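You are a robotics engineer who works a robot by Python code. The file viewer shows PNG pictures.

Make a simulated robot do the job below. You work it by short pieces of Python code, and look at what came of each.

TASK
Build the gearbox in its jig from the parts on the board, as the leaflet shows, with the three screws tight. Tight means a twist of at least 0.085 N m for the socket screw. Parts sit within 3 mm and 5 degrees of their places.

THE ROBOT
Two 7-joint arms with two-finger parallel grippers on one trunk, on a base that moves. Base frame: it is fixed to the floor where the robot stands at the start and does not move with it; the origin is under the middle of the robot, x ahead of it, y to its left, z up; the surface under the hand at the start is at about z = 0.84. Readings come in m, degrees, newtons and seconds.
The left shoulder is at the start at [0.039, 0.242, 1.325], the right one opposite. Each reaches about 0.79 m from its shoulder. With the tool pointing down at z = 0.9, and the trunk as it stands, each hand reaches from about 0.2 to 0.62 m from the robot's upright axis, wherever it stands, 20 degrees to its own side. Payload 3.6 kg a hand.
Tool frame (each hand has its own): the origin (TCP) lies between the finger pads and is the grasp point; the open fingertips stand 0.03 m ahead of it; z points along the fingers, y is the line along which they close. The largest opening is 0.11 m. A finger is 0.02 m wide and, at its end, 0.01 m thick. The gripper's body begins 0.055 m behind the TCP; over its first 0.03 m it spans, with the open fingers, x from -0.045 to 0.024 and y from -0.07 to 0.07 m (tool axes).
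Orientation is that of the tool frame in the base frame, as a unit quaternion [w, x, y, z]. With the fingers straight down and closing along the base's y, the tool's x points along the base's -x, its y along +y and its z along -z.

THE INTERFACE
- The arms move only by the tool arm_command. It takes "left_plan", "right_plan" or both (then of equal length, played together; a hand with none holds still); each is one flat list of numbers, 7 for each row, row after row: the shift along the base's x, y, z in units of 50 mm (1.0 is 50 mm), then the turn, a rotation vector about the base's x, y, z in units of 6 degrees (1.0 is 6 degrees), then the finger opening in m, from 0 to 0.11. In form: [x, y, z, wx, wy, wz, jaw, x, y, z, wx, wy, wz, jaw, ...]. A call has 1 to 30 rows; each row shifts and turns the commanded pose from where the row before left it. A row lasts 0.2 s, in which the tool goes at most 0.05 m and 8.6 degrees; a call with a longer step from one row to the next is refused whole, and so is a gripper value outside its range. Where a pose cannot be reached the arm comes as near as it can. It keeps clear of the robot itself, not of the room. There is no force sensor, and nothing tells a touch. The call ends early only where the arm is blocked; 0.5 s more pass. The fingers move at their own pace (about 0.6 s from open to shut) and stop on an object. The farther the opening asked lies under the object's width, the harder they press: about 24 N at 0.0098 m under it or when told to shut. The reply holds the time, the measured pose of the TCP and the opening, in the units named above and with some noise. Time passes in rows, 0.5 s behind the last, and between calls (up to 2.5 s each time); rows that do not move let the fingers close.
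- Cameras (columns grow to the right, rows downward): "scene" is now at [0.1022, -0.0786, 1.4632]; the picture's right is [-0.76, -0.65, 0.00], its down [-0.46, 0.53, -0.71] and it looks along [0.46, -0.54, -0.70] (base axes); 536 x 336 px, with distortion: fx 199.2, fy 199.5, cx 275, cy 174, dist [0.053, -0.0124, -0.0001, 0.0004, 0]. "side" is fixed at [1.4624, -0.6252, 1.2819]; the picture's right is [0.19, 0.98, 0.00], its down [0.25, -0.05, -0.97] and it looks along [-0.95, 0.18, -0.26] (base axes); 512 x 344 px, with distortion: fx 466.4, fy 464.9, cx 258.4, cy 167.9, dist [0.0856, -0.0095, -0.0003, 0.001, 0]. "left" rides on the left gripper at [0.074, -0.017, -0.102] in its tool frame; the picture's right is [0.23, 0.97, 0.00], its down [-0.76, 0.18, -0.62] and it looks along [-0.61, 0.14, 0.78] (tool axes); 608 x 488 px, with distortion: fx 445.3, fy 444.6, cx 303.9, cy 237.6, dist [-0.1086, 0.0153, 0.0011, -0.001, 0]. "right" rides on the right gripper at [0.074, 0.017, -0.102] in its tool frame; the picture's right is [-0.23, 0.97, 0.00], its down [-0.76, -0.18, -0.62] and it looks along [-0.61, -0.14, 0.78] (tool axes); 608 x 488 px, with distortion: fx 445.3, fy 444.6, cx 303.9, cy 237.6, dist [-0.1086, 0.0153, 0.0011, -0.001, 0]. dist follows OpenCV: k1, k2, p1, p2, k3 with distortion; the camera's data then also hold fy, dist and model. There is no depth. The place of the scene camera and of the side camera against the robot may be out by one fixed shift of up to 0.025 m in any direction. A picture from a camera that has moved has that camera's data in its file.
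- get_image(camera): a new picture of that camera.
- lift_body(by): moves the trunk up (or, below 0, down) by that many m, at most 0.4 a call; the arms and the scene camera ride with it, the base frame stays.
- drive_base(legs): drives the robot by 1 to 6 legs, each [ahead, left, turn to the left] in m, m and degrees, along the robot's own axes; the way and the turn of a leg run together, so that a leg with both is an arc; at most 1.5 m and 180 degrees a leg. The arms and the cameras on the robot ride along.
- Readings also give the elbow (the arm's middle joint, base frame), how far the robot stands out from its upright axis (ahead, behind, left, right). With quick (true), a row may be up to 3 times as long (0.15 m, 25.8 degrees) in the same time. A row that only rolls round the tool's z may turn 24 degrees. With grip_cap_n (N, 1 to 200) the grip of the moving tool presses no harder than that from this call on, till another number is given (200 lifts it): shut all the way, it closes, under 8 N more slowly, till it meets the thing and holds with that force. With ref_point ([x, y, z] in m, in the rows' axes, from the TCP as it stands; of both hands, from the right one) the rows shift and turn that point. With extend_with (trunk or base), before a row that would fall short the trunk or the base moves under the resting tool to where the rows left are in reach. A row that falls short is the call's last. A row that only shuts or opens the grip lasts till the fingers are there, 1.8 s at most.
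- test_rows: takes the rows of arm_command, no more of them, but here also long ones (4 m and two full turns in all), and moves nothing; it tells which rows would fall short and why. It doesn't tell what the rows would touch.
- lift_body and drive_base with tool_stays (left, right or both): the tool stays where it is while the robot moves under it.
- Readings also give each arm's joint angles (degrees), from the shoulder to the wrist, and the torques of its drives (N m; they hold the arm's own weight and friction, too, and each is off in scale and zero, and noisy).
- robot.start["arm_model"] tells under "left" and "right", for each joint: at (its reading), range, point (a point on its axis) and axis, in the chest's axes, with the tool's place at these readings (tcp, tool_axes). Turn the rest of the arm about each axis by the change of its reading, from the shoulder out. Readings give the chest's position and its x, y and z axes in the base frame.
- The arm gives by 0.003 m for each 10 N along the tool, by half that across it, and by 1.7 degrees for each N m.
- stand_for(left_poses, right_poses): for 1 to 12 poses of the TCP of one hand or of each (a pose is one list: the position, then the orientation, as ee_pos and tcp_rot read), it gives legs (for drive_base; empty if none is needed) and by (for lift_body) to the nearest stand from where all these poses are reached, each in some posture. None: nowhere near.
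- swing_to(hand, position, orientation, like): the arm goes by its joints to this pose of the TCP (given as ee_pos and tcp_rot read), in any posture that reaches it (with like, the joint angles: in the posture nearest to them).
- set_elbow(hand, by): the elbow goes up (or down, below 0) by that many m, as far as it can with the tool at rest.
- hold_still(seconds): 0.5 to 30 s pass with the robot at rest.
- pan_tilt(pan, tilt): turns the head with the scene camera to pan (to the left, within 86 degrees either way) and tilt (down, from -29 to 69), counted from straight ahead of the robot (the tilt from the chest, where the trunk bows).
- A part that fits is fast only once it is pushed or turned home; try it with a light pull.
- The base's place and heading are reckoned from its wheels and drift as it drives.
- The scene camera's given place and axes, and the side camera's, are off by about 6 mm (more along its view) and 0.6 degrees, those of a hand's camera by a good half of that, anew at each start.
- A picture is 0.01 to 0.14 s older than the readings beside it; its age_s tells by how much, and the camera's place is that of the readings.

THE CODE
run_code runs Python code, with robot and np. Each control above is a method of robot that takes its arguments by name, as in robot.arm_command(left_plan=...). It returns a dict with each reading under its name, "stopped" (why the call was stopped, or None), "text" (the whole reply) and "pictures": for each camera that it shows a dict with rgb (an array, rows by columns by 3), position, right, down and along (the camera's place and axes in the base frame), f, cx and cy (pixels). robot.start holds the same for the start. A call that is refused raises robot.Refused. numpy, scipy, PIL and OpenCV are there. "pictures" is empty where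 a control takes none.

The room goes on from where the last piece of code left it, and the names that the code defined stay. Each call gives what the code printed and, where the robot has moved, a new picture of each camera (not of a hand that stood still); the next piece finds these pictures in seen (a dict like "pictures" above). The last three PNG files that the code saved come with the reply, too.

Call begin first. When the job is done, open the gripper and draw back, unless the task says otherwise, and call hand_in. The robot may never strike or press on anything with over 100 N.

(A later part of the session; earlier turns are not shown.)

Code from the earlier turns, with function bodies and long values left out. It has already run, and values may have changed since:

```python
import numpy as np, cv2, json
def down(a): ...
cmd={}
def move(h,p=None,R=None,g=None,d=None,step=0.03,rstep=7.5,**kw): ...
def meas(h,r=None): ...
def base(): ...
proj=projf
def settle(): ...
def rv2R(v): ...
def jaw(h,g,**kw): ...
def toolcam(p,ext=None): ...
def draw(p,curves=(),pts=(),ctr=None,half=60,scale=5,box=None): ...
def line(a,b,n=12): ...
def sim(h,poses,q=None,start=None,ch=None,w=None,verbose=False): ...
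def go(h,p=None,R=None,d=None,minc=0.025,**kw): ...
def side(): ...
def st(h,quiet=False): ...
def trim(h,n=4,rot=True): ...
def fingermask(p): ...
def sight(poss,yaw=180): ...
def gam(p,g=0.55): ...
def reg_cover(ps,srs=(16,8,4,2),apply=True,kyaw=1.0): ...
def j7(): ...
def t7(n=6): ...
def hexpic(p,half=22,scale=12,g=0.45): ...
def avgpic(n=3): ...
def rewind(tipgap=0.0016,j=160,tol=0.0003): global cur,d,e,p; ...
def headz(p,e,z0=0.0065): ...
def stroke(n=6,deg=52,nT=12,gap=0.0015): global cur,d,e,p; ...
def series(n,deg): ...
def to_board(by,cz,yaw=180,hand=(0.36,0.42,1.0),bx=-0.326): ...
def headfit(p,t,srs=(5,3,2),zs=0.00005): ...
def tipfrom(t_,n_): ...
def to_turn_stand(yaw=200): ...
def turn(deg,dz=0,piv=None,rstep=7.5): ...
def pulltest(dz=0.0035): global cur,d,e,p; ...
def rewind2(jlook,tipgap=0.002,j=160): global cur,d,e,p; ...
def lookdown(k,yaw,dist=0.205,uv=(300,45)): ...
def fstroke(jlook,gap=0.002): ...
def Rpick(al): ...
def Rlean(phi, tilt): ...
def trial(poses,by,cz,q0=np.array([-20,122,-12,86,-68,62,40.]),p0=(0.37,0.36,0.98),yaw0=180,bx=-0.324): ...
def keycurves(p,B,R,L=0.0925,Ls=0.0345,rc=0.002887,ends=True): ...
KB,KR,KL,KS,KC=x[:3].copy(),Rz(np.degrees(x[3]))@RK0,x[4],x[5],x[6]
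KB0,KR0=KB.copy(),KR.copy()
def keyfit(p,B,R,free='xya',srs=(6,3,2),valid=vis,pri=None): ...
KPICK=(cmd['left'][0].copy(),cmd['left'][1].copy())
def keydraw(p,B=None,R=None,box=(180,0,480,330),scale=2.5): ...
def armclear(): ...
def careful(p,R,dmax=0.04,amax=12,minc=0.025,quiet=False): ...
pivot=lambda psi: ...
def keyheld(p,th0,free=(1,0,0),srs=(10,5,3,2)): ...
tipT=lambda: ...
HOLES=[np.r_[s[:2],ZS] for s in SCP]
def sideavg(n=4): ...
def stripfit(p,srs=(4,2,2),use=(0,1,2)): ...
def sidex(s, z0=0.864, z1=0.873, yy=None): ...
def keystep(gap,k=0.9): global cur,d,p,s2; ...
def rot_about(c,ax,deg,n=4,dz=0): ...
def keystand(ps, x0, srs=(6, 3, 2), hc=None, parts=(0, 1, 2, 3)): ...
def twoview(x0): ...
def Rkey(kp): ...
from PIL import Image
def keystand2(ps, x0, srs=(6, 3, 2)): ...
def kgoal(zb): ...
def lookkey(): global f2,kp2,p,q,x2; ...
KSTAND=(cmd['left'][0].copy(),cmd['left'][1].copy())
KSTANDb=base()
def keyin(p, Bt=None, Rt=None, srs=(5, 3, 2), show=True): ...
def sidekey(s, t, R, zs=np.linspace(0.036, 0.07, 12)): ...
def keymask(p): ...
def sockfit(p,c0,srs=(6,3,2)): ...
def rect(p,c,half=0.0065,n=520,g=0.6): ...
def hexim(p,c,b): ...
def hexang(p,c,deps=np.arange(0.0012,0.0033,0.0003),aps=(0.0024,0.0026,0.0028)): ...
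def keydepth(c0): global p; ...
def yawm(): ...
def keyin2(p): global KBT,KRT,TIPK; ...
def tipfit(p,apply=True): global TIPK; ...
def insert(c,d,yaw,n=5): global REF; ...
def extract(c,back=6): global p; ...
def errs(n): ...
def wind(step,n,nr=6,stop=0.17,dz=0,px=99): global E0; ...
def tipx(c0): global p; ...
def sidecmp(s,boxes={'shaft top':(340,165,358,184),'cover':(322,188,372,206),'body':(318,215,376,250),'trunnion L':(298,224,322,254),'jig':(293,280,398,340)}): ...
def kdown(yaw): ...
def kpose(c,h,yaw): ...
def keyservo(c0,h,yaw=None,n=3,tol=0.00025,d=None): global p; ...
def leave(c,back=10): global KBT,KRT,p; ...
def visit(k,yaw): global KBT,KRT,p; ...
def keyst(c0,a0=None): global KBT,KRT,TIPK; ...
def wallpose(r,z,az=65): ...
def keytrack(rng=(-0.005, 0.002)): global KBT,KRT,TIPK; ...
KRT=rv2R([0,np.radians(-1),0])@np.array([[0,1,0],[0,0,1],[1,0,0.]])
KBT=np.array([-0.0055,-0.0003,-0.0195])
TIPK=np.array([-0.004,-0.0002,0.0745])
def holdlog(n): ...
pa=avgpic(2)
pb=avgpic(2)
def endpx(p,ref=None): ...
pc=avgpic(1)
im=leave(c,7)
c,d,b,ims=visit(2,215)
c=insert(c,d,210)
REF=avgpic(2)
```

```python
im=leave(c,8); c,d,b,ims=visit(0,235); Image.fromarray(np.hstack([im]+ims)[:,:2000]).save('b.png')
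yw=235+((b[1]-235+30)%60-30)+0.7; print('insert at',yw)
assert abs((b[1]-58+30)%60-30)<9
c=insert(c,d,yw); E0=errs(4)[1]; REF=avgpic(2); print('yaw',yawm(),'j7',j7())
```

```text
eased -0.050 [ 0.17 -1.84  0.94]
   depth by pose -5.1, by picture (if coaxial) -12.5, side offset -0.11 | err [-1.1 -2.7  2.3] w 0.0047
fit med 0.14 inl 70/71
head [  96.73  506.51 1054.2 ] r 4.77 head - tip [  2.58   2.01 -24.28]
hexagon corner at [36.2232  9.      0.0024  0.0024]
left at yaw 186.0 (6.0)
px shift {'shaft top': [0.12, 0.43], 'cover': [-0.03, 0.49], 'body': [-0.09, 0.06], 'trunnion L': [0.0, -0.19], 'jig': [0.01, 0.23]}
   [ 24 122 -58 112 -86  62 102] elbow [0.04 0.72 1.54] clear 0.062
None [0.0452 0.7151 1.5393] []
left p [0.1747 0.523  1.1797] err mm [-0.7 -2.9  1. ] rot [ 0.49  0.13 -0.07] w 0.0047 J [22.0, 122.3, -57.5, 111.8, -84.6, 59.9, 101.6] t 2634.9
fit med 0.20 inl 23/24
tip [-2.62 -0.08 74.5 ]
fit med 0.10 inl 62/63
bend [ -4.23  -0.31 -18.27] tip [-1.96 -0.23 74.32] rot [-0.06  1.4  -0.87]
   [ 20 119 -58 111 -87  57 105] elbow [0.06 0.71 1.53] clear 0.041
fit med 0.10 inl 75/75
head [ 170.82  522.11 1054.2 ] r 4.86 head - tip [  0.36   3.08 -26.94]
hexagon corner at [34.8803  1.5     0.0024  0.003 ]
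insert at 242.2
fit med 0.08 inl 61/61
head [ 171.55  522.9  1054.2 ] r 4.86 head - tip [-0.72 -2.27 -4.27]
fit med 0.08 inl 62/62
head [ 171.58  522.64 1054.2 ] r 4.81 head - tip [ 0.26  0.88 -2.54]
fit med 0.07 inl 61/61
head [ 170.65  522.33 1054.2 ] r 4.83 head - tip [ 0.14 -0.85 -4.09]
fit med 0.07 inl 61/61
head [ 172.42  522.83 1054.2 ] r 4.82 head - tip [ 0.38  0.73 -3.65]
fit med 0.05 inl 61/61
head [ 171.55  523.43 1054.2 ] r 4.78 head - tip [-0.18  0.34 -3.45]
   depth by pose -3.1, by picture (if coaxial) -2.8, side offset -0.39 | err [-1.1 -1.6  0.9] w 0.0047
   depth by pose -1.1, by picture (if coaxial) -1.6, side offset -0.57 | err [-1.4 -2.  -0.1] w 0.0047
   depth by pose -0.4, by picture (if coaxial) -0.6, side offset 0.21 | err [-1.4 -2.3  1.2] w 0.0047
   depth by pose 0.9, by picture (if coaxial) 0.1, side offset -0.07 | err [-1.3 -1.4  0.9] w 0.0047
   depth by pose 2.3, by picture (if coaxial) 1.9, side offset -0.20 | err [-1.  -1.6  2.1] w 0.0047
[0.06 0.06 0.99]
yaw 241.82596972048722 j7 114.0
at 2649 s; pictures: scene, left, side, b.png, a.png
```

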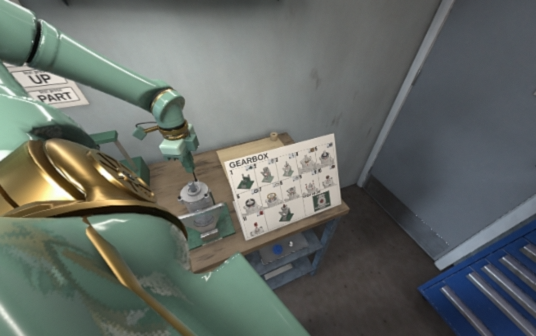

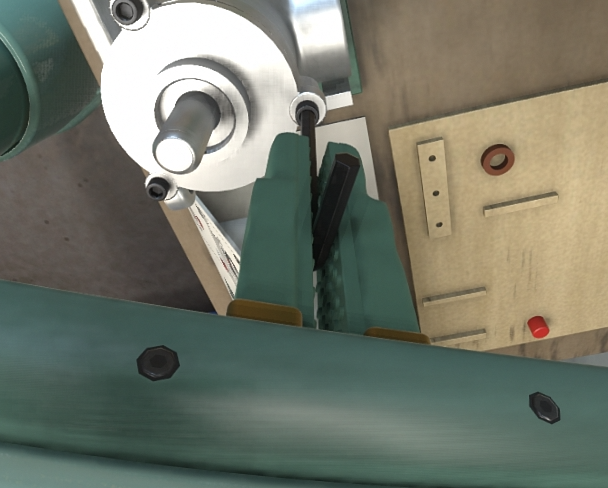

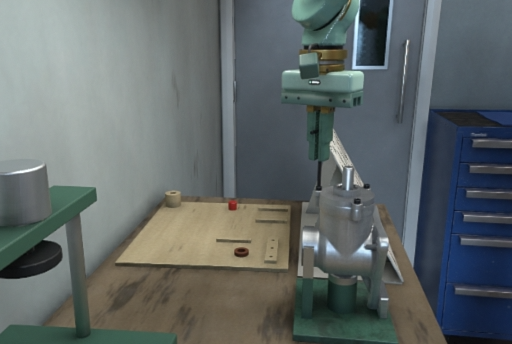

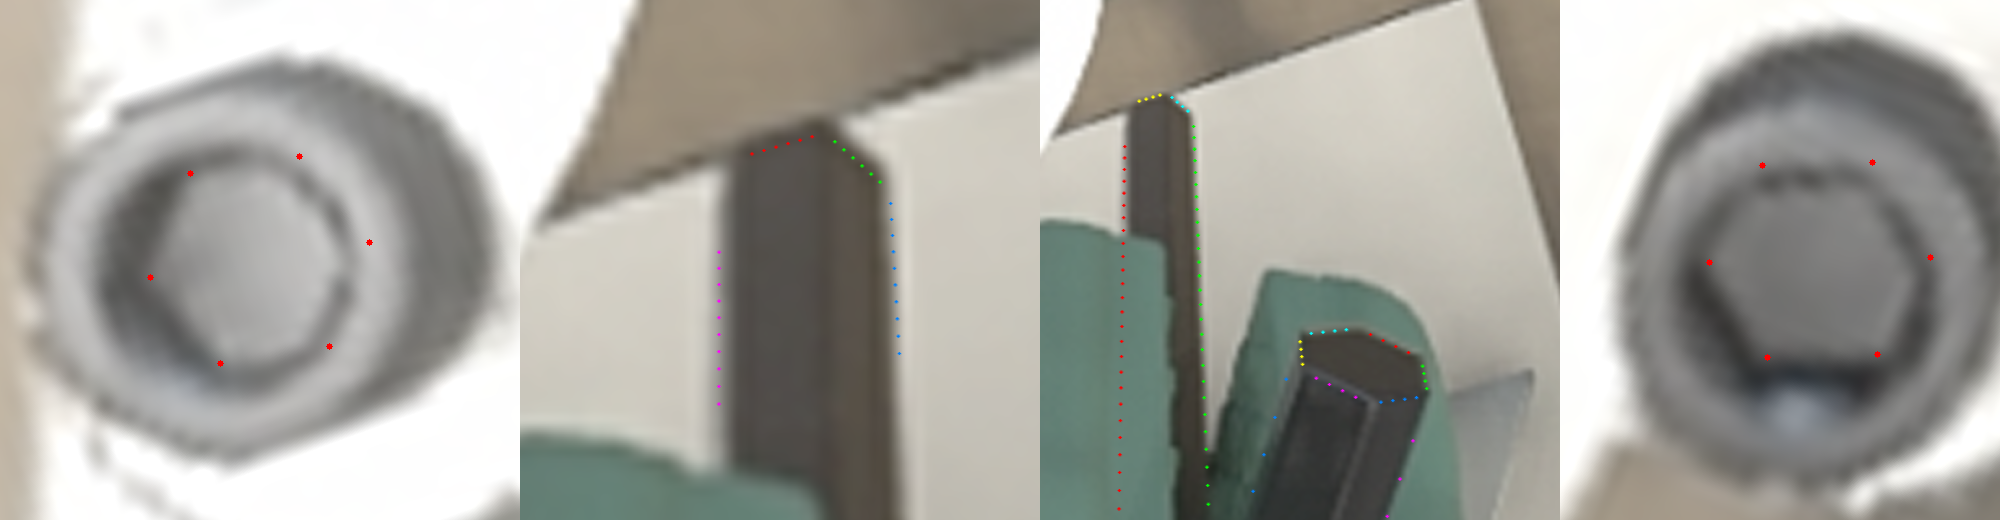

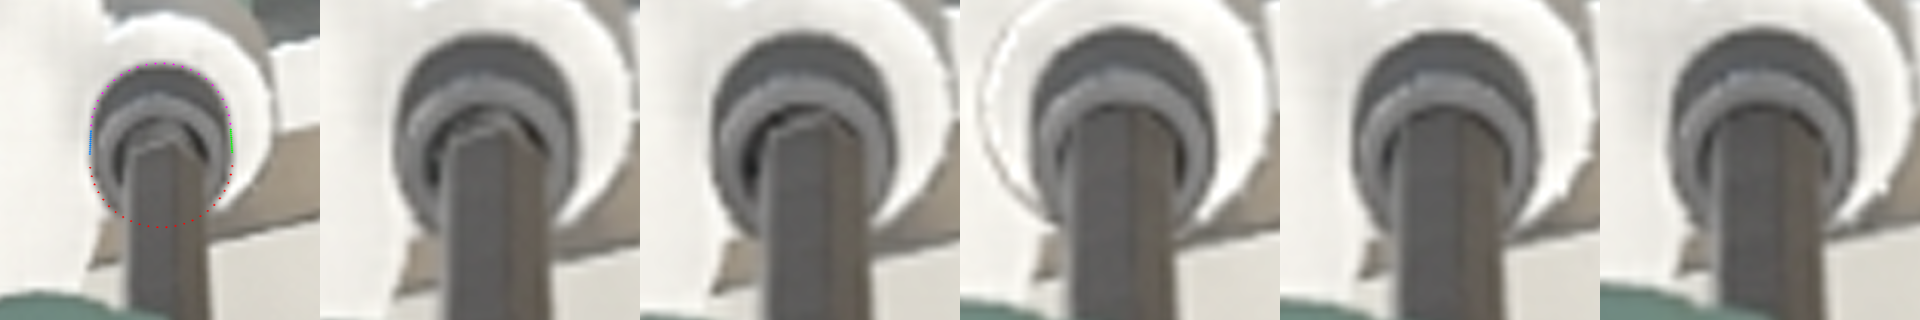

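```python
move('left',d=[0,0,-0.001]); settle(); keydepth(c); E0=errs(4)[1]*[1,1,0]; REF=avgpic(2)
wind(4,10,nr=8,stop=0.225,px=12); print('yaw',yawm()); sidecmp(sideavg(2))
```

```text
depth by pose 2.0, by picture (if coaxial) 2.3, side offset -0.26 | err [-0.9 -1.4  2.8] w 0.0047
j7 110.1 twist 0.051 w 0.0047 end -0.0 -> -0.4 err [0.  0.1 2.8] clear 0.027
j7 106.2 twist 0.089 w 0.0049 end -4.2 -> -2.9 err [-0.9 -1.7  2. ] clear 0.026
j7 103.2 twist 0.147 w 0.0046 end -7.1 -> -4.2 err [0.9 0.5 1.1] clear 0.025
j7 99.3 twist 0.165 w 0.0048 end -8.1 -> -4.2 err [1.  0.5 1.1] clear 0.026
j7 95.2 twist 0.195 w 0.0048 end -8.7 -> -5.3 err [0.9 0.4 1.1] clear 0.027
j7 91.7 twist 0.225 w 0.0048 end -9.9 -> -4.8 err [ 0.8 -0.3  1.4] clear 0.026
j7 87.3 twist 0.194 w 0.0047 end -10.2 -> -4.3 err [ 0.2 -1.   2.6] clear 0.028
j7 83.3 twist 0.219 w 0.0049 end -8.9 -> -5.0 err [ 0.3 -1.   2.6] clear 0.028
j7 79.0 twist 0.196 w 0.0045 end -9.9 -> -5.4 err [ 2.5 -1.7  2.1] clear 0.028
j7 75.1 twist 0.211 w 0.0053 end -10.4 -> -7.9 err [ 0.4 -0.8  2.6] clear 0.031
yaw 202.54788071837734
px shift {'shaft top': [0.09, 0.05], 'cover': [-0.0, 0.51], 'body': [-0.06, 0.08], 'trunnion L': [-0.01, -0.41], 'jig': [0.0, 0.07]}
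at 2701 s; pictures: scene, left, side
```

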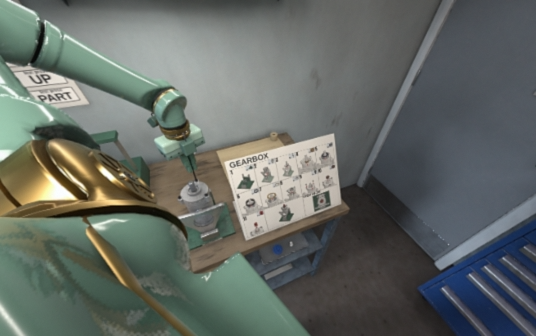

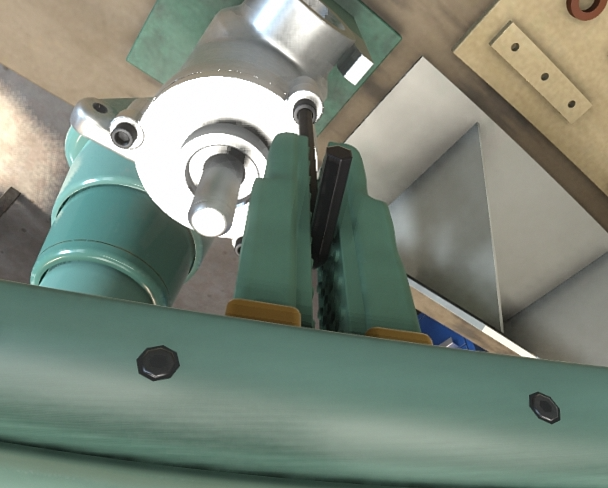

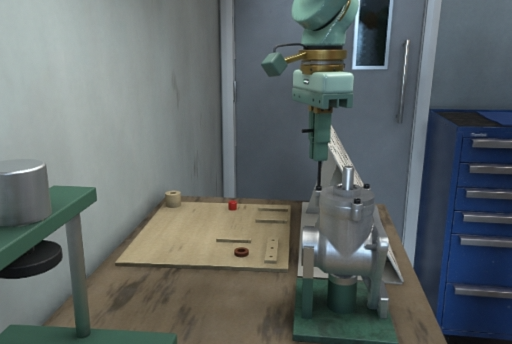

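```python
im=leave(c,7); go('left',[0.215,0.51,1.20],down(235)); settle(); p=avgpic(3); im2=reg_cover([p],apply=False,srs=(8,4,2)); s=sideavg(4); sidecmp(s)
Image.fromarray(np.hstack([im,im2[:520],draw(s,[],box=(305,150,392,237),scale=520/87)])).save('a.png')
print(KSTAND,KSTANDb)
```

```text
eased -0.013 [-0.11 -5.66  0.88]
   depth by pose -2.4, by picture (if coaxial) -4.2, side offset -1.58 | err [-1.3 -1.8  0.2] w 0.0046
fit med 0.12 inl 75/75
head [ 171.44  523.29 1054.2 ] r 4.83 head - tip [  0.86   2.39 -22.34]
hexagon corner at [38.9919 39.      0.0024  0.003 ]
left at yaw 209.2 (29.2)
px shift {'shaft top': [0.06, 0.06], 'cover': [-0.04, 0.52], 'body': [-0.0, 0.02], 'trunnion L': [0.02, -0.07], 'jig': [0.0, 0.23]}
fit med 0.14 inl 126/134
cover shift [0.64 1.36 0.28] yaw -0.07
px shift {'shaft top': [0.18, 0.07], 'cover': [-0.1, 0.34], 'body': [-0.04, 0.03], 'trunnion L': [-0.04, -0.2], 'jig': [0.01, 0.22]}
(array([0.2723, 0.3681, 0.9229]), array([[ 0.8458, -0.4759, -0.2411],
       [-0.4833, -0.8749,  0.0311],
       [-0.2257,  0.0902, -0.97  ]])) (array([-0.3197,  0.388 ]), np.float64(-69.84))
at 2713 s; pictures: scene, left, side, a.png
```

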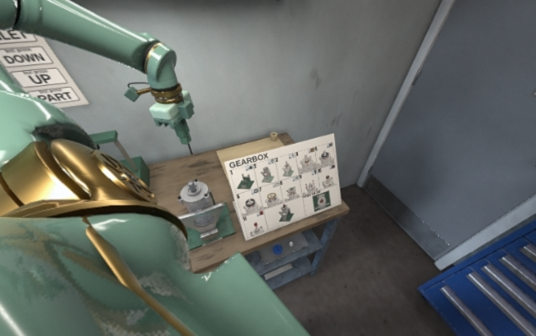

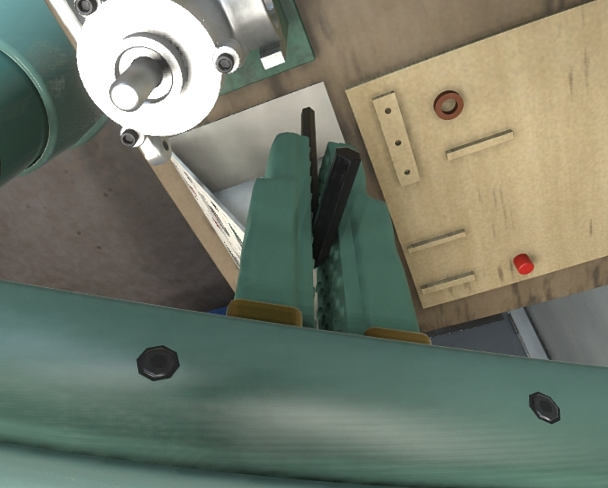

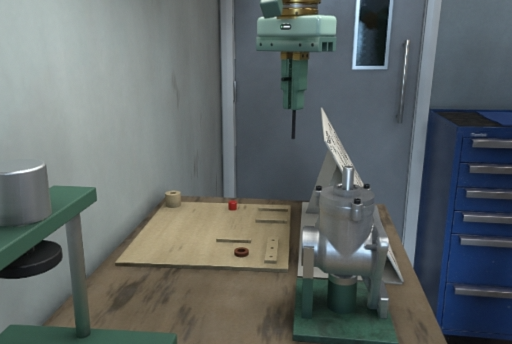

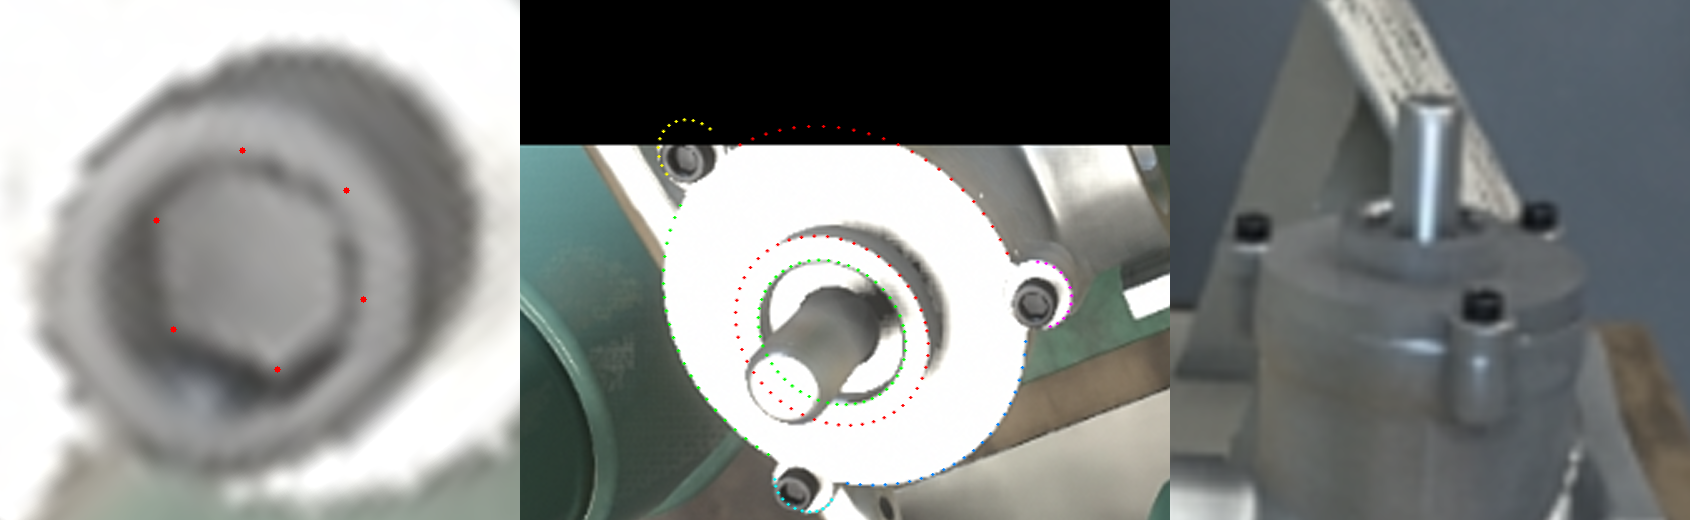

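```python
to_board(0.388,1.205,yaw=180,hand=(0.36,0.42,1.02),bx=-0.322)
ps=sight([[0.36,0.40,1.02],[0.36,0.30,1.02]],180)
print(base(),armclear())
```

```text
base (array([-0.3206,  0.3902]), np.float64(-70.48)) None [0.384, 0.29, 0.732, 0.609] []
chest [-0.3033  0.3449  1.2026] None []
left p [0.3411 0.4207 1.0219] err mm [0. 0. 0.] rot [0. 0. 0.] w 0.0046 J [23.7, 134.2, -66.7, 105.3, -60.4, 54.9, 20.1] t 2720.4
elbow [0.1448 0.5304 1.3934]
left p [0.3614 0.3971 1.0183] err mm [ 1.4 -2.9 -1.7] rot [-0.07 -0.09 -0.27] w 0.0046 J [20.1, 130.5, -61.6, 100.2, -61.0, 57.1, 20.4] t 2722.2
left p [0.3608 0.2996 1.0191] err mm [ 0.8 -0.4 -0.9] rot [-0.07 -0.09 -0.27] w 0.0046 J [5.0, 126.8, -39.9, 96.7, -64.0, 60.7, 32.3] t 2724.7
reg 119 / 147 shift [ 0.  -1.6] yaw -0.46 rms 0.88
frame -102.78593614543894 [ 0.3829 -0.1204  0.    ] base (array([-0.3201,  0.3871]), np.float64(-70.01))
reg 124 / 149 shift [0. 0.] yaw 0.02 rms 0.89
frame -102.77090817300241 [ 0.3828 -0.1205  0.    ] base (array([-0.3201,  0.3872]), np.float64(-70.03))
(array([-0.3201,  0.3872]), np.float64(-70.03)) 0.13613026988523644
at 2725 s; pictures: scene, right, left, side
```

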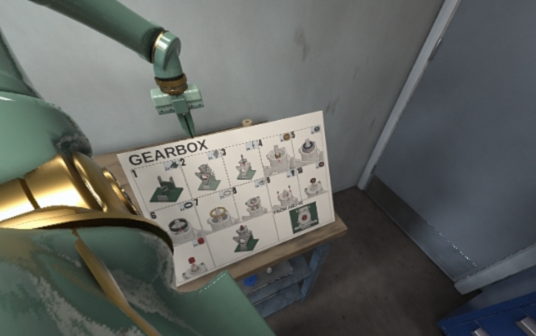

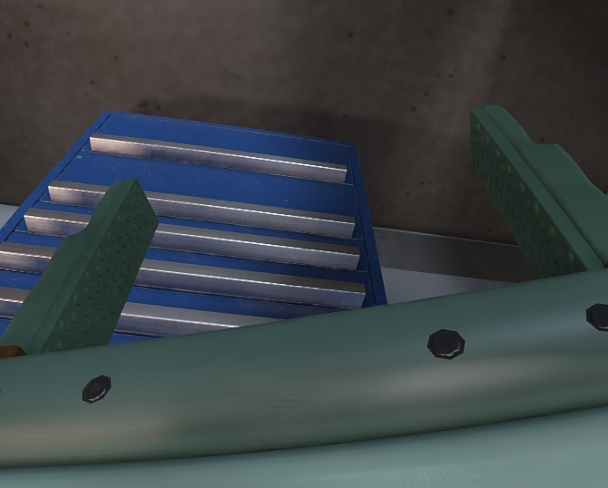

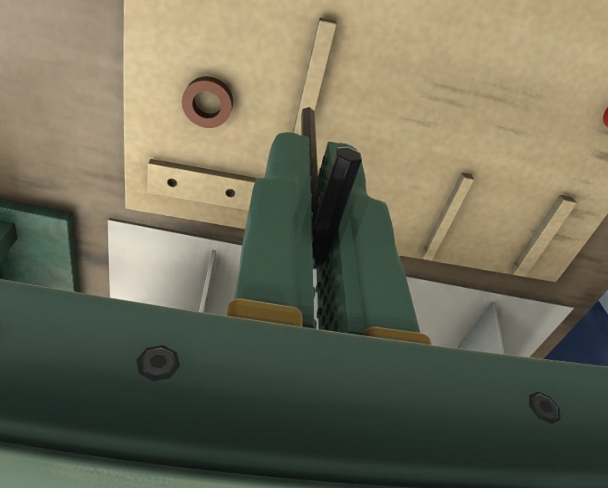

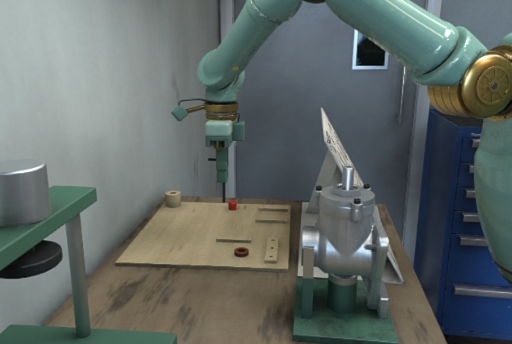

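```python
trim('left',1,rot=False); KBT=np.array([-0.0035,-0.0003,-0.0185]); im0=keytrack((-0.002,0.003)); 
tilt=np.degrees(np.arcsin(KRT[0,0]))
def Rkeylean(yaw,lean): return down(yaw)@rv2R([0,np.radians(-lean-tilt),0])
Rl=Rkeylean(170,8); print(Rl@KRT[:,0])
go('left',[0.30,0.373,0.98],down(170)); go('left',HOLES[0]+[0,0,0.012]-Rl@TIPK,Rl,step=0.012); settle(); st('left'); print(armclear())
p=avgpic(2); d,cs=stripfit(p,srs=(7,4,2)); Image.fromarray(np.hstack([im0,draw(p,cs,box=(230,40,530,190),scale=3)])).save('a.png')
```

```text
trim [ 0.8 -0.4 -0.9] [-0. -0. -0.] 1
bend [ -3.1  -0.3 -18.3] tip [-1.6 -0.3 74.3] tilt 0.9 r 329.0 w 0.0046
[-0.1371  0.024  -0.9903]
left p [0.2676 0.3691 0.941 ] err mm [ 0.  -1.5 -1. ] rot [ 0.1  -0.23 -0.15] w 0.0046 J [13.5, 125.2, -58.7, 114.8, -66.1, 47.4, 28.8] t 2727.8
0.06824224342455558
fit med 0.05 inl 221/221
strip [ 1.56 -1.67 -1.45  3.38  4.84] hole - tip [  1.53  -0.65 -12.52]
at 2728 s; pictures: scene, left, side, a.png
```

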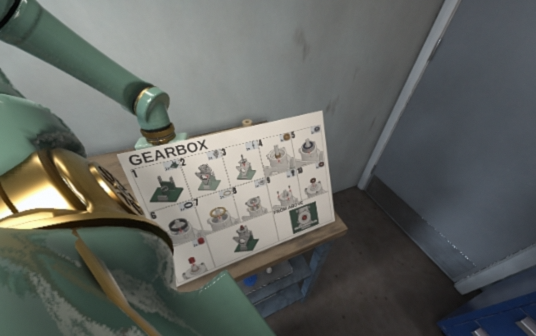

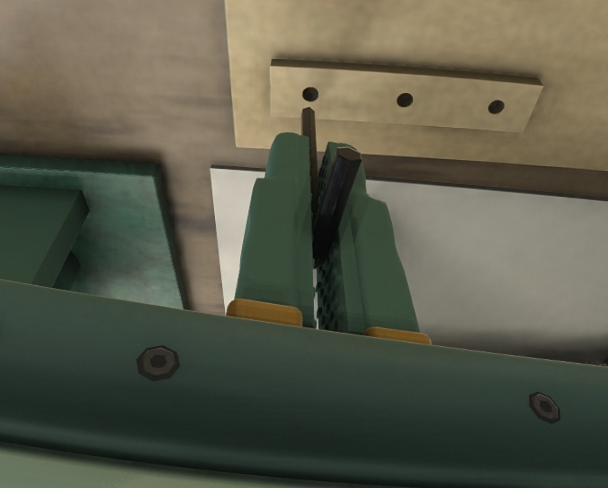

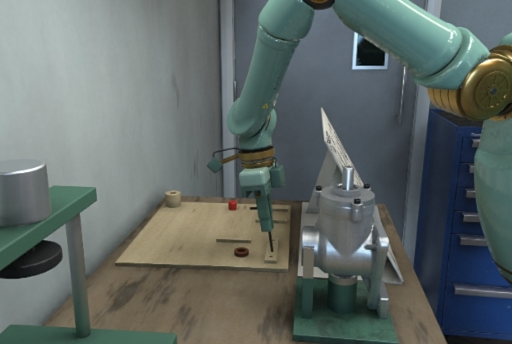

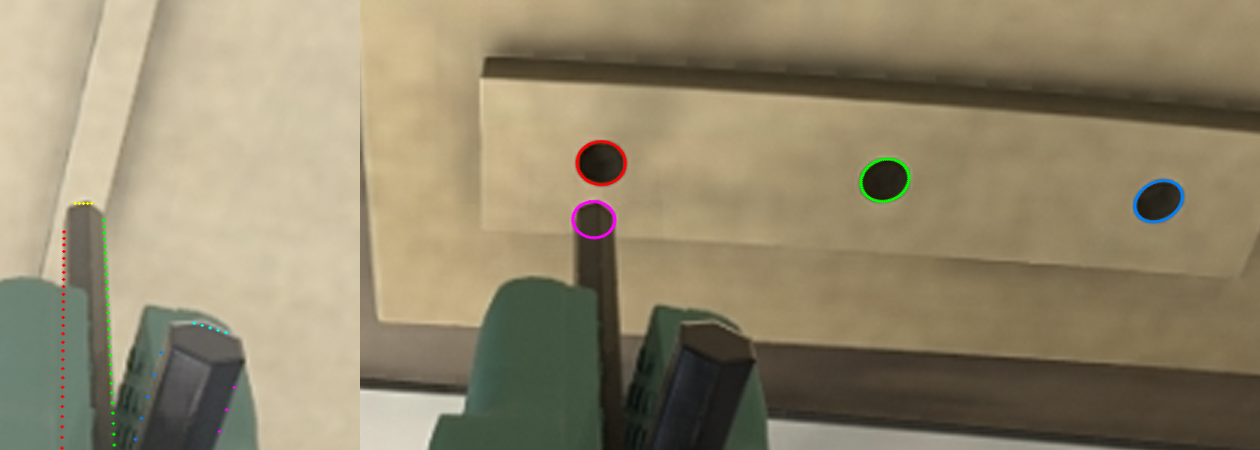

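```python
u_=Rl@KRT[:,0]
for i in range(4):
    move('left',d=d+[0.0005,0,0.002],step=0.004); settle(); p=avgpic(2); d,cs=stripfit(p)
    if np.linalg.norm(d[:2]+[0.0005,0])<0.00035: break
ims=[draw(p,cs,box=(280,70,345,135),scale=6)]
for i in range(4):
    move('left',d=u_*(-d[2]+0.0062)/(4-i),step=0.0015); settle(); p=avgpic(2); d,cs=stripfit(p,use=(1,2)); print('   err',np.round((meas('left')[0]-cmd['left'][0])*1000,1)); ims.append(draw(p,cs,box=(280,70,345,135),scale=6))
    if (meas('left')[0]-cmd['left'][0])[2]>0.003: break
    d=d*[1,1,1]; 
Image.fromarray(np.hstack(ims)).save('a.png')
```

```text
fit med 0.04 inl 149/149
strip [ 1.01 -1.7   0.2   3.37  4.18] hole - tip [-1.02 -0.3  -0.93]
fit med 0.05 inl 149/149
strip [ 0.41 -1.32 -0.2   3.39  4.13] hole - tip [-1.4   0.19 -2.2 ]
fit med 0.04 inl 149/149
strip [ 0.62 -1.82 -0.07  3.39  4.88] hole - tip [ 0.13 -0.27 -2.47]
fit med 0.04 inl 149/149
strip [ 0.63 -1.81  0.    3.38  5.79] hole - tip [-0.02  0.   -1.91]
fit med 0.04 inl 149/149
strip [ 0.81 -1.45  0.29  3.38  4.33] hole - tip [-0.34 -0.4   0.09]
   err [-0.4 -1.4 -0.2]
fit med 0.04 inl 149/149
strip [ 1.16 -1.61 -0.41  3.39  4.98] hole - tip [-0.26 -0.41  2.36]
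   err [ 0.6 -0.2 -0.5]
fit med 0.03 inl 149/149
strip [ 0.97 -1.6  -0.02  3.39  4.87] hole - tip [-0.12 -0.45  3.86]
   err [-0.3 -0.6 -0.3]
fit med 0.05 inl 149/149
strip [ 0.86 -1.27 -0.8   3.39  4.99] hole - tip [-0.1  -0.53  5.22]
   err [0.2 0.3 0.3]
at 2738 s; pictures: scene, left, side, a.png
```

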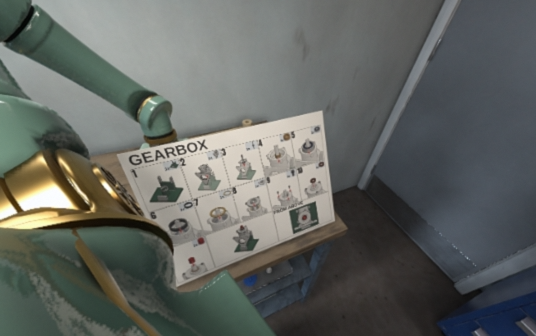

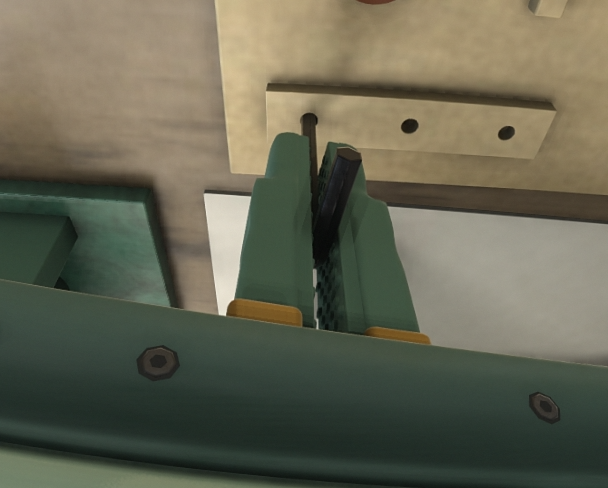

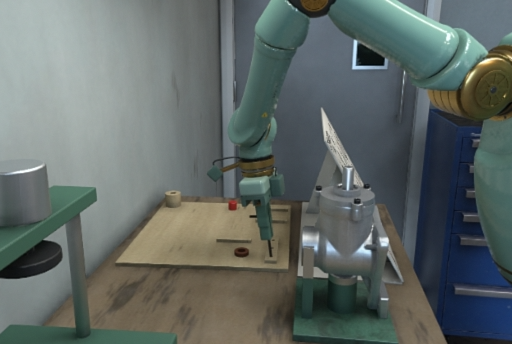

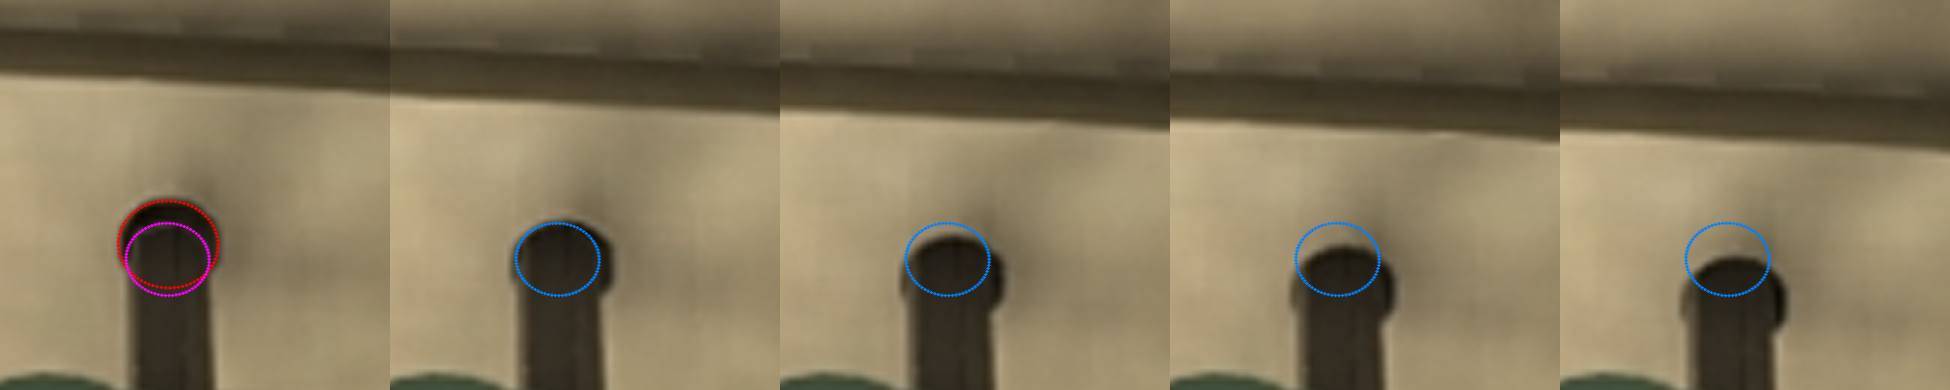

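```python
move('left',d=u_*0.0012,step=0.0012); settle()
tip=cmd['left'][0]+cmd['left'][1]@(TIPK-[0,0,0.0033]); R2=Rkeylean(170,12); move('left',tip-R2@(TIPK-[0,0,0.0033]),R2,step=0.002,rstep=1.5); settle()
jaw('left',0.008); settle(); settle(); jaw('left',0.03); settle()
p=avgpic(3); s=sideavg(3); q=gam(p,0.7); q['fm']=fingermask(p)
x2,kp2,f2=keystand2([q],np.r_[0.25*np.cos(np.radians(-10)),0.25*np.sin(np.radians(-10)),np.radians(-10),0.001,-0.0015,0,0,0,0],srs=(12,8,5,3,2))
t,R=p['tool']; o=x2[9:12]; print('bend in tool',np.round(R.T@(kp2[0]+o-t)*1000,1),'axes',np.round(R.T@kp2[1],3))
Image.fromarray(np.hstack([draw(q,[a for a,_ in f2(q,x2)],box=(230,60,530,300),scale=3),draw(s,[a for a,_ in f2(s,np.r_[x2[:9],0,0,0]) ] if False else [],ctr=kp2[0]-[0,0,0.03],half=45,scale=8)])).save('a.png')
```

```text
fit med 0.16 inl 234/246
lean 18.4 toward -2 spin -13.6 [  1.7  -1.7  -0.2 -12.5  -0.7   7.    0.   -0.   -0. ]
bend in tool [ -3.7  -1.1 -23.7] axes [[-0.093  0.993 -0.078]
 [ 0.044  0.083  0.996]
 [ 0.995  0.089 -0.052]]
at 2743 s; pictures: scene, left, side, a.png
```

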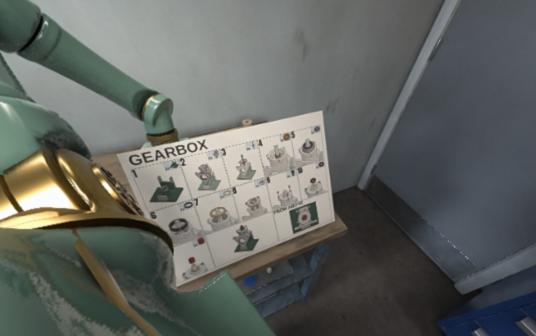

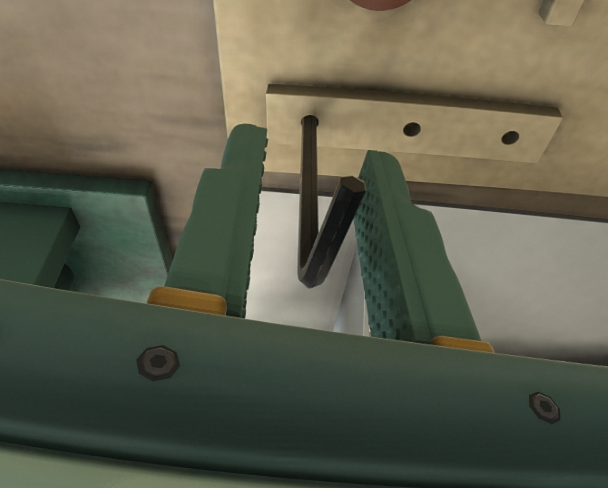

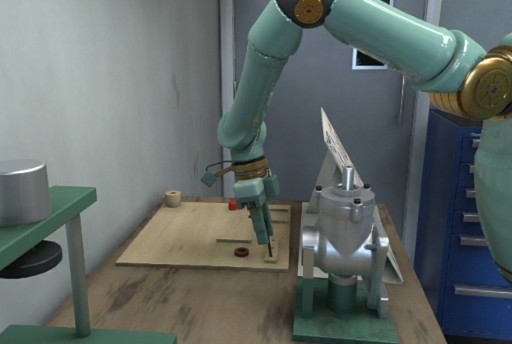

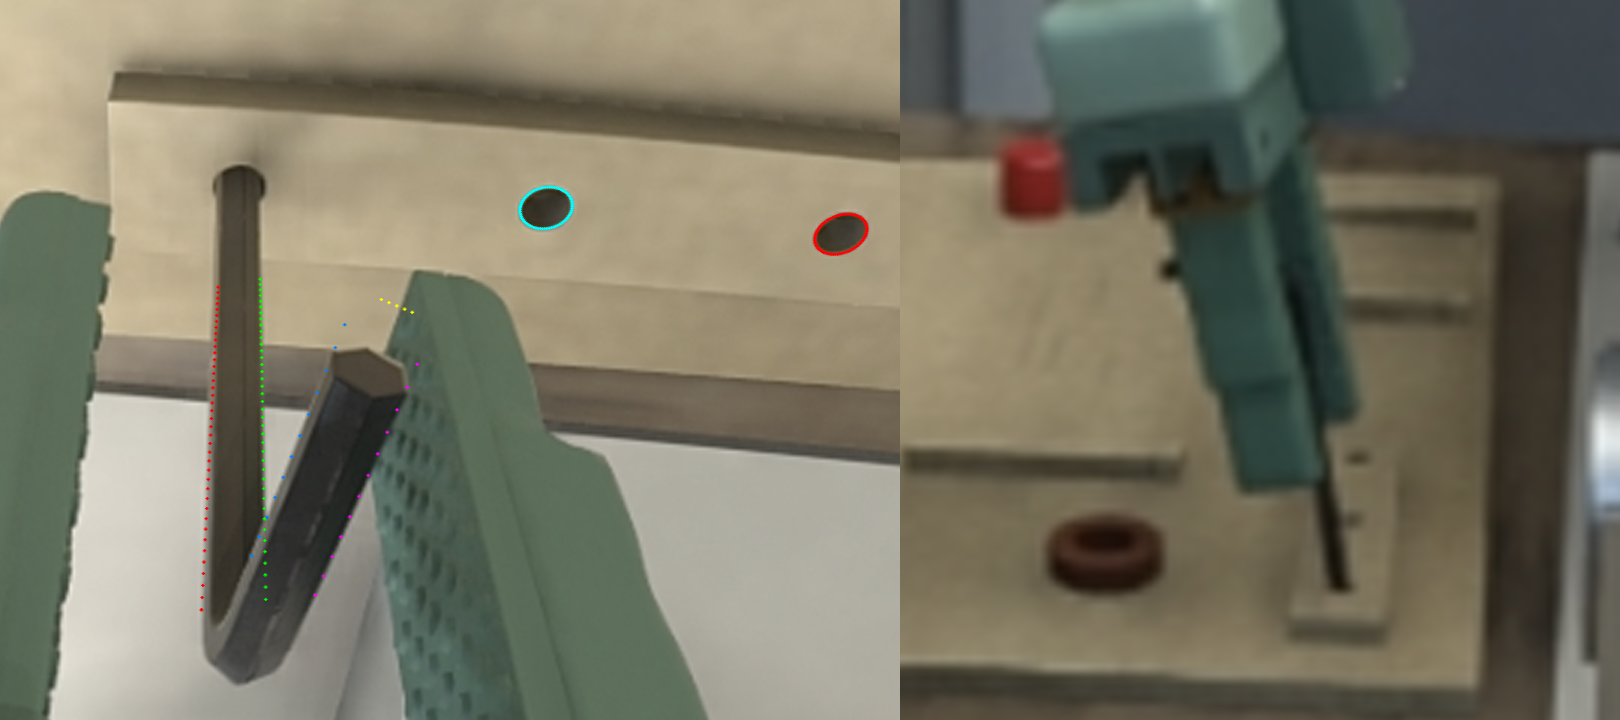

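```python
go('left',d=-cmd['left'][1][:,2]*0.038,step=0.008); settle(); st('left')
p=avgpic(3); s=sideavg(4); q=gam(p,0.7); q['fm']=fingermask(p)
x2,kp2,f2=keystand2([q],np.r_[0.175,0.0,np.radians(-13),0.001,-0.0015,0,0,0,0],srs=(7,5,3,2))
t,R=p['tool']; o=x2[9:12]; print('bend in tool',np.round(R.T@(kp2[0]+o-t)*1000,1),'axes',np.round(R.T@kp2[1],3))
Image.fromarray(np.hstack([draw(q,[a for a,_ in f2(q,x2)],box=(230,40,530,280),scale=3),draw(s,[a for a,_ in keycurves(s,*kp2,KL,KS,KC)],ctr=kp2[0]-[0,0,0.03],half=45,scale=8)])).save('a.png')
```

```text
left p [0.2807 0.3679 0.9567] err mm [-0.   0.4 -1.7] rot [ 0.06 -0.01  0.11] w 0.0299 J [14.0, 124.1, -56.7, 108.6, -62.6, 57.8, 19.7] t 2744.8
fit med 0.15 inl 242/258
lean 9.1 toward -10 spin -11.7 [ 1.5 -1.5 -0.5 -0.9  0.2 -0.7  0.   0.  -0.1]
bend in tool [-7.7  0.2 18.5] axes [[ 0.068  0.997 -0.033]
 [ 0.001  0.033  0.999]
 [ 0.998 -0.068  0.002]]
at 2745 s; pictures: scene, left, side, a.png
```

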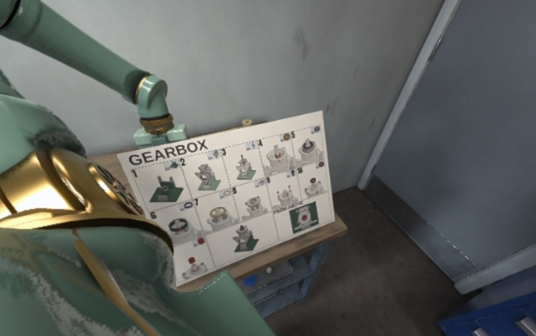

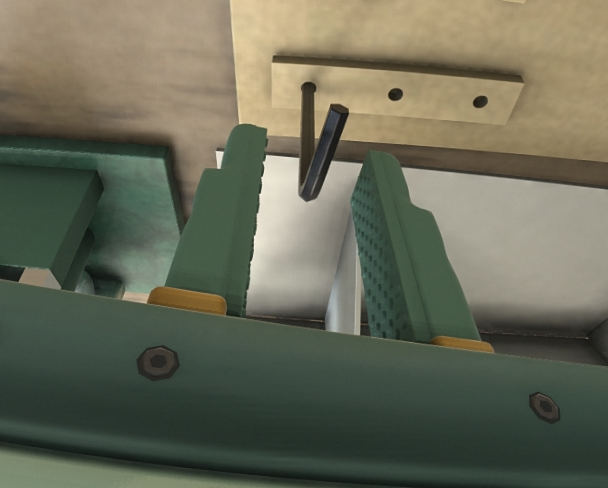

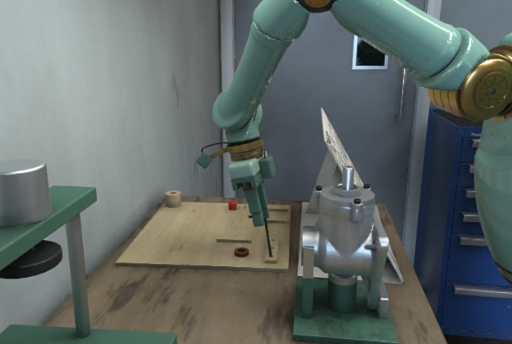

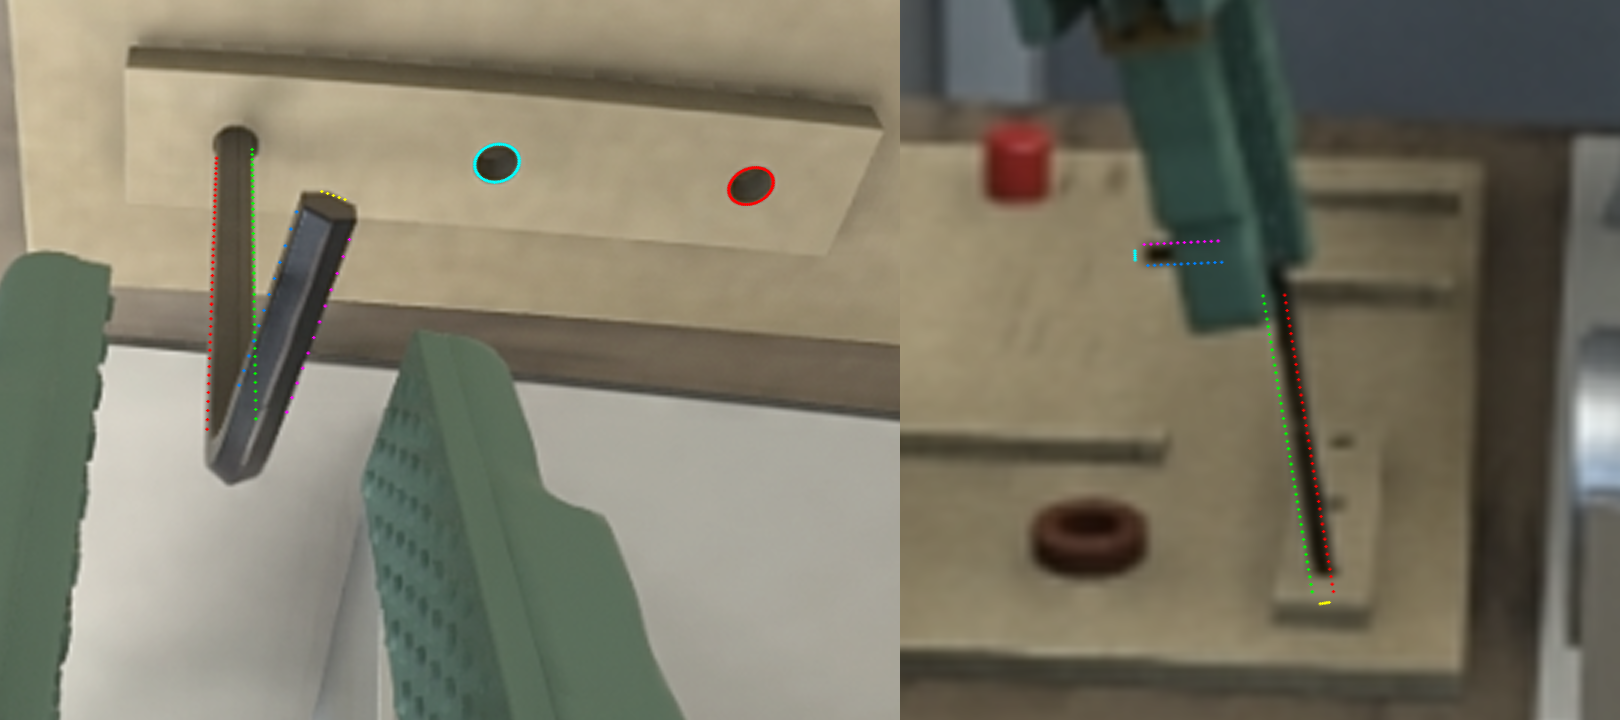

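```python
move('left',d=cmd['left'][1]@[-0.0012,0,-0.0003],R=cmd['left'][1]@rv2R([0,0,0.033])); settle()
jaw('left',0.010); settle(); jaw('left',0.0); settle(); st('left')
u_=kp2[1][:,0]; move('left',d=-u_*0.014,step=0.003); settle()
go('left',[0.33,0.36,1.0],down(190),step=0.015); careful([0.35,0.33,1.0],down(270),dmax=0.04,amax=40); settle(); st('left')
KBT=np.array([-0.0065,-0.0002,0.0188]); KRT=rv2R([0,np.radians(2),0])@np.array([[0,1,0],[0,0,1],[1,0,0.]])
im=keytrack((-0.002,0.002)); Image.fromarray(im).save('a.png')
```

```text
left p [0.2777 0.3672 0.9594] err mm [-1.9 -0.4  0.4] rot [-0.15 -0.29 -0.06] w 0.0046 J [14.6, 124.5, -57.1, 109.3, -62.9, 57.3, 18.3] t 2748.0
   [  4 133 -51 105 -52  47  78] elbow [0.17 0.46 1.39] clear 0.095
   [ -6 136 -48 102 -40  45 111] elbow [0.17 0.42 1.4 ] clear 0.100
left p [0.3488 0.3309 1.0006] err mm [-1.2  0.9  0.6] rot [ 0.27 -0.32 -0.2 ] w 0.0046 J [-5.5, 135.9, -47.8, 101.7, -39.5, 44.7, 110.7] t 2754.7
bend [-6.3  0.1 18.9] tip [ -0.4  -0.1 111.3] tilt 3.6 r 299.3 w 0.0046
at 2755 s; pictures: scene, left, side, a.png
```

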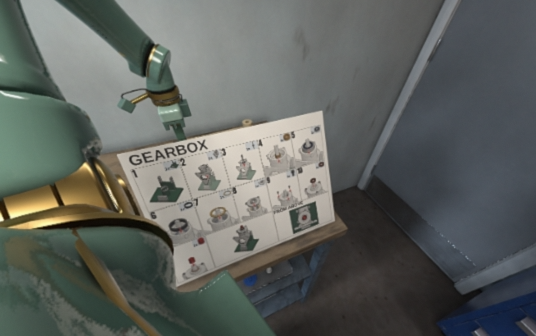

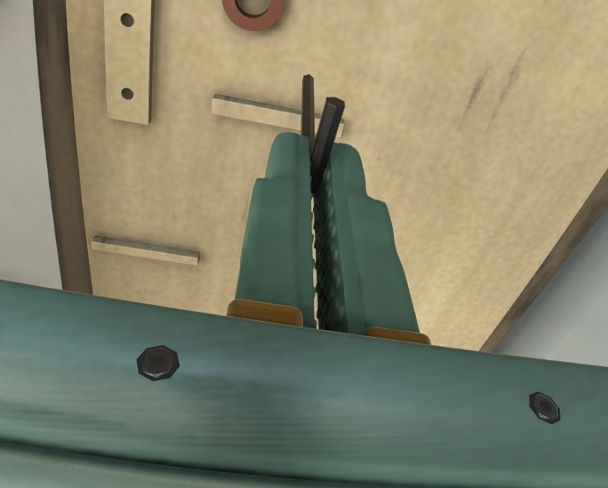

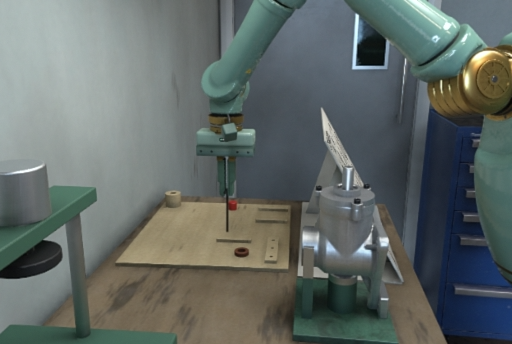

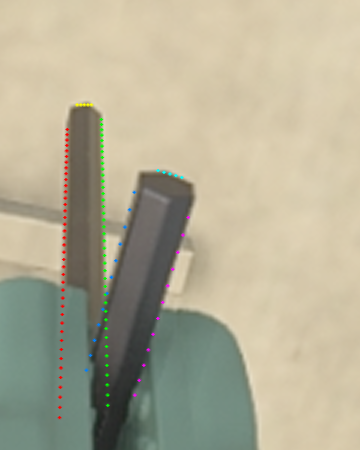

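```python
p=avgpic(2)
def barc(x0,x1,y0,y1,z): return [line(np.array([x0,y0,z]),np.array([x1,y0,z]),30),line(np.array([x0,y1,z]),np.array([x1,y1,z]),30)]
cs=barc(0.303,0.379,0.291,0.297,0.8585)+barc(0.23,0.305,0.170,0.177,0.8565)
Image.fromarray(draw(p,cs,box=(70,70,370,280),scale=5)).save('a.png')
EDGE=np.array([0.345,0.297,0.8585]); Rv=down(270)
def arc(th,Lc):
    a=np.radians(th); B_=EDGE+[0,-Lc*np.sin(a)+0.0028*np.cos(a),Lc*np.cos(a)+0.0028*np.sin(a)]; return B_-Rv@KBT
print(sim('left',[(arc(t_,0.088),Rv) for t_ in(0,30,60,88)],verbose=True))
for ln in(0,15,25):
    Rr=rv2R([0,np.radians(ln),0])@down(270); print(ln,Rr[:,2],sim('left',[(np.array([0.33,0.2,0.93]),Rv),(KB0+[0,0,0.03]-Rr@[0,0,0.024],Rr),(KB0-Rr@[0,0,0.024],Rr)]))
print(KPICK)
```

```text
[-12. 133. -42. 101. -41.  40. 117.] [0.19 0.41 1.38] True 0.111
   [-21. 132. -32.  97. -42.  42. 123.] [0.2  0.38 1.36] True 0.112
   [-31. 131. -22.  92. -43.  40. 127.] [0.21 0.35 1.34] True 0.102
   [-42. 129. -15.  88. -43.  37. 130.] [0.22 0.34 1.3 ] True 0.09
(True, 0.09, array([-42., 129., -15.,  88., -43.,  37., 130.]), 13)
0 [ 0.  0. -1.] (False, 0.019, array([-52., 144.,   2.,  89., -48.,  38., 153.]), 2)
15 [-0.2588  0.     -0.9659] (True, 0.031, array([-58., 136.,  11.,  76., -39.,  57., 128.]), 8)
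25 [-0.4226  0.     -0.9063] (False, 0.039, array([-64., 135.,  14.,  64., -33.,  72., 113.]), 2)
(array([0.2524, 0.1384, 0.8814]), array([[-0.0175,  0.9998, -0.    ],
       [ 0.9998,  0.0175, -0.    ],
       [ 0.    ,  0.    , -1.    ]]))
at 2755 s; pictures: a.png
```

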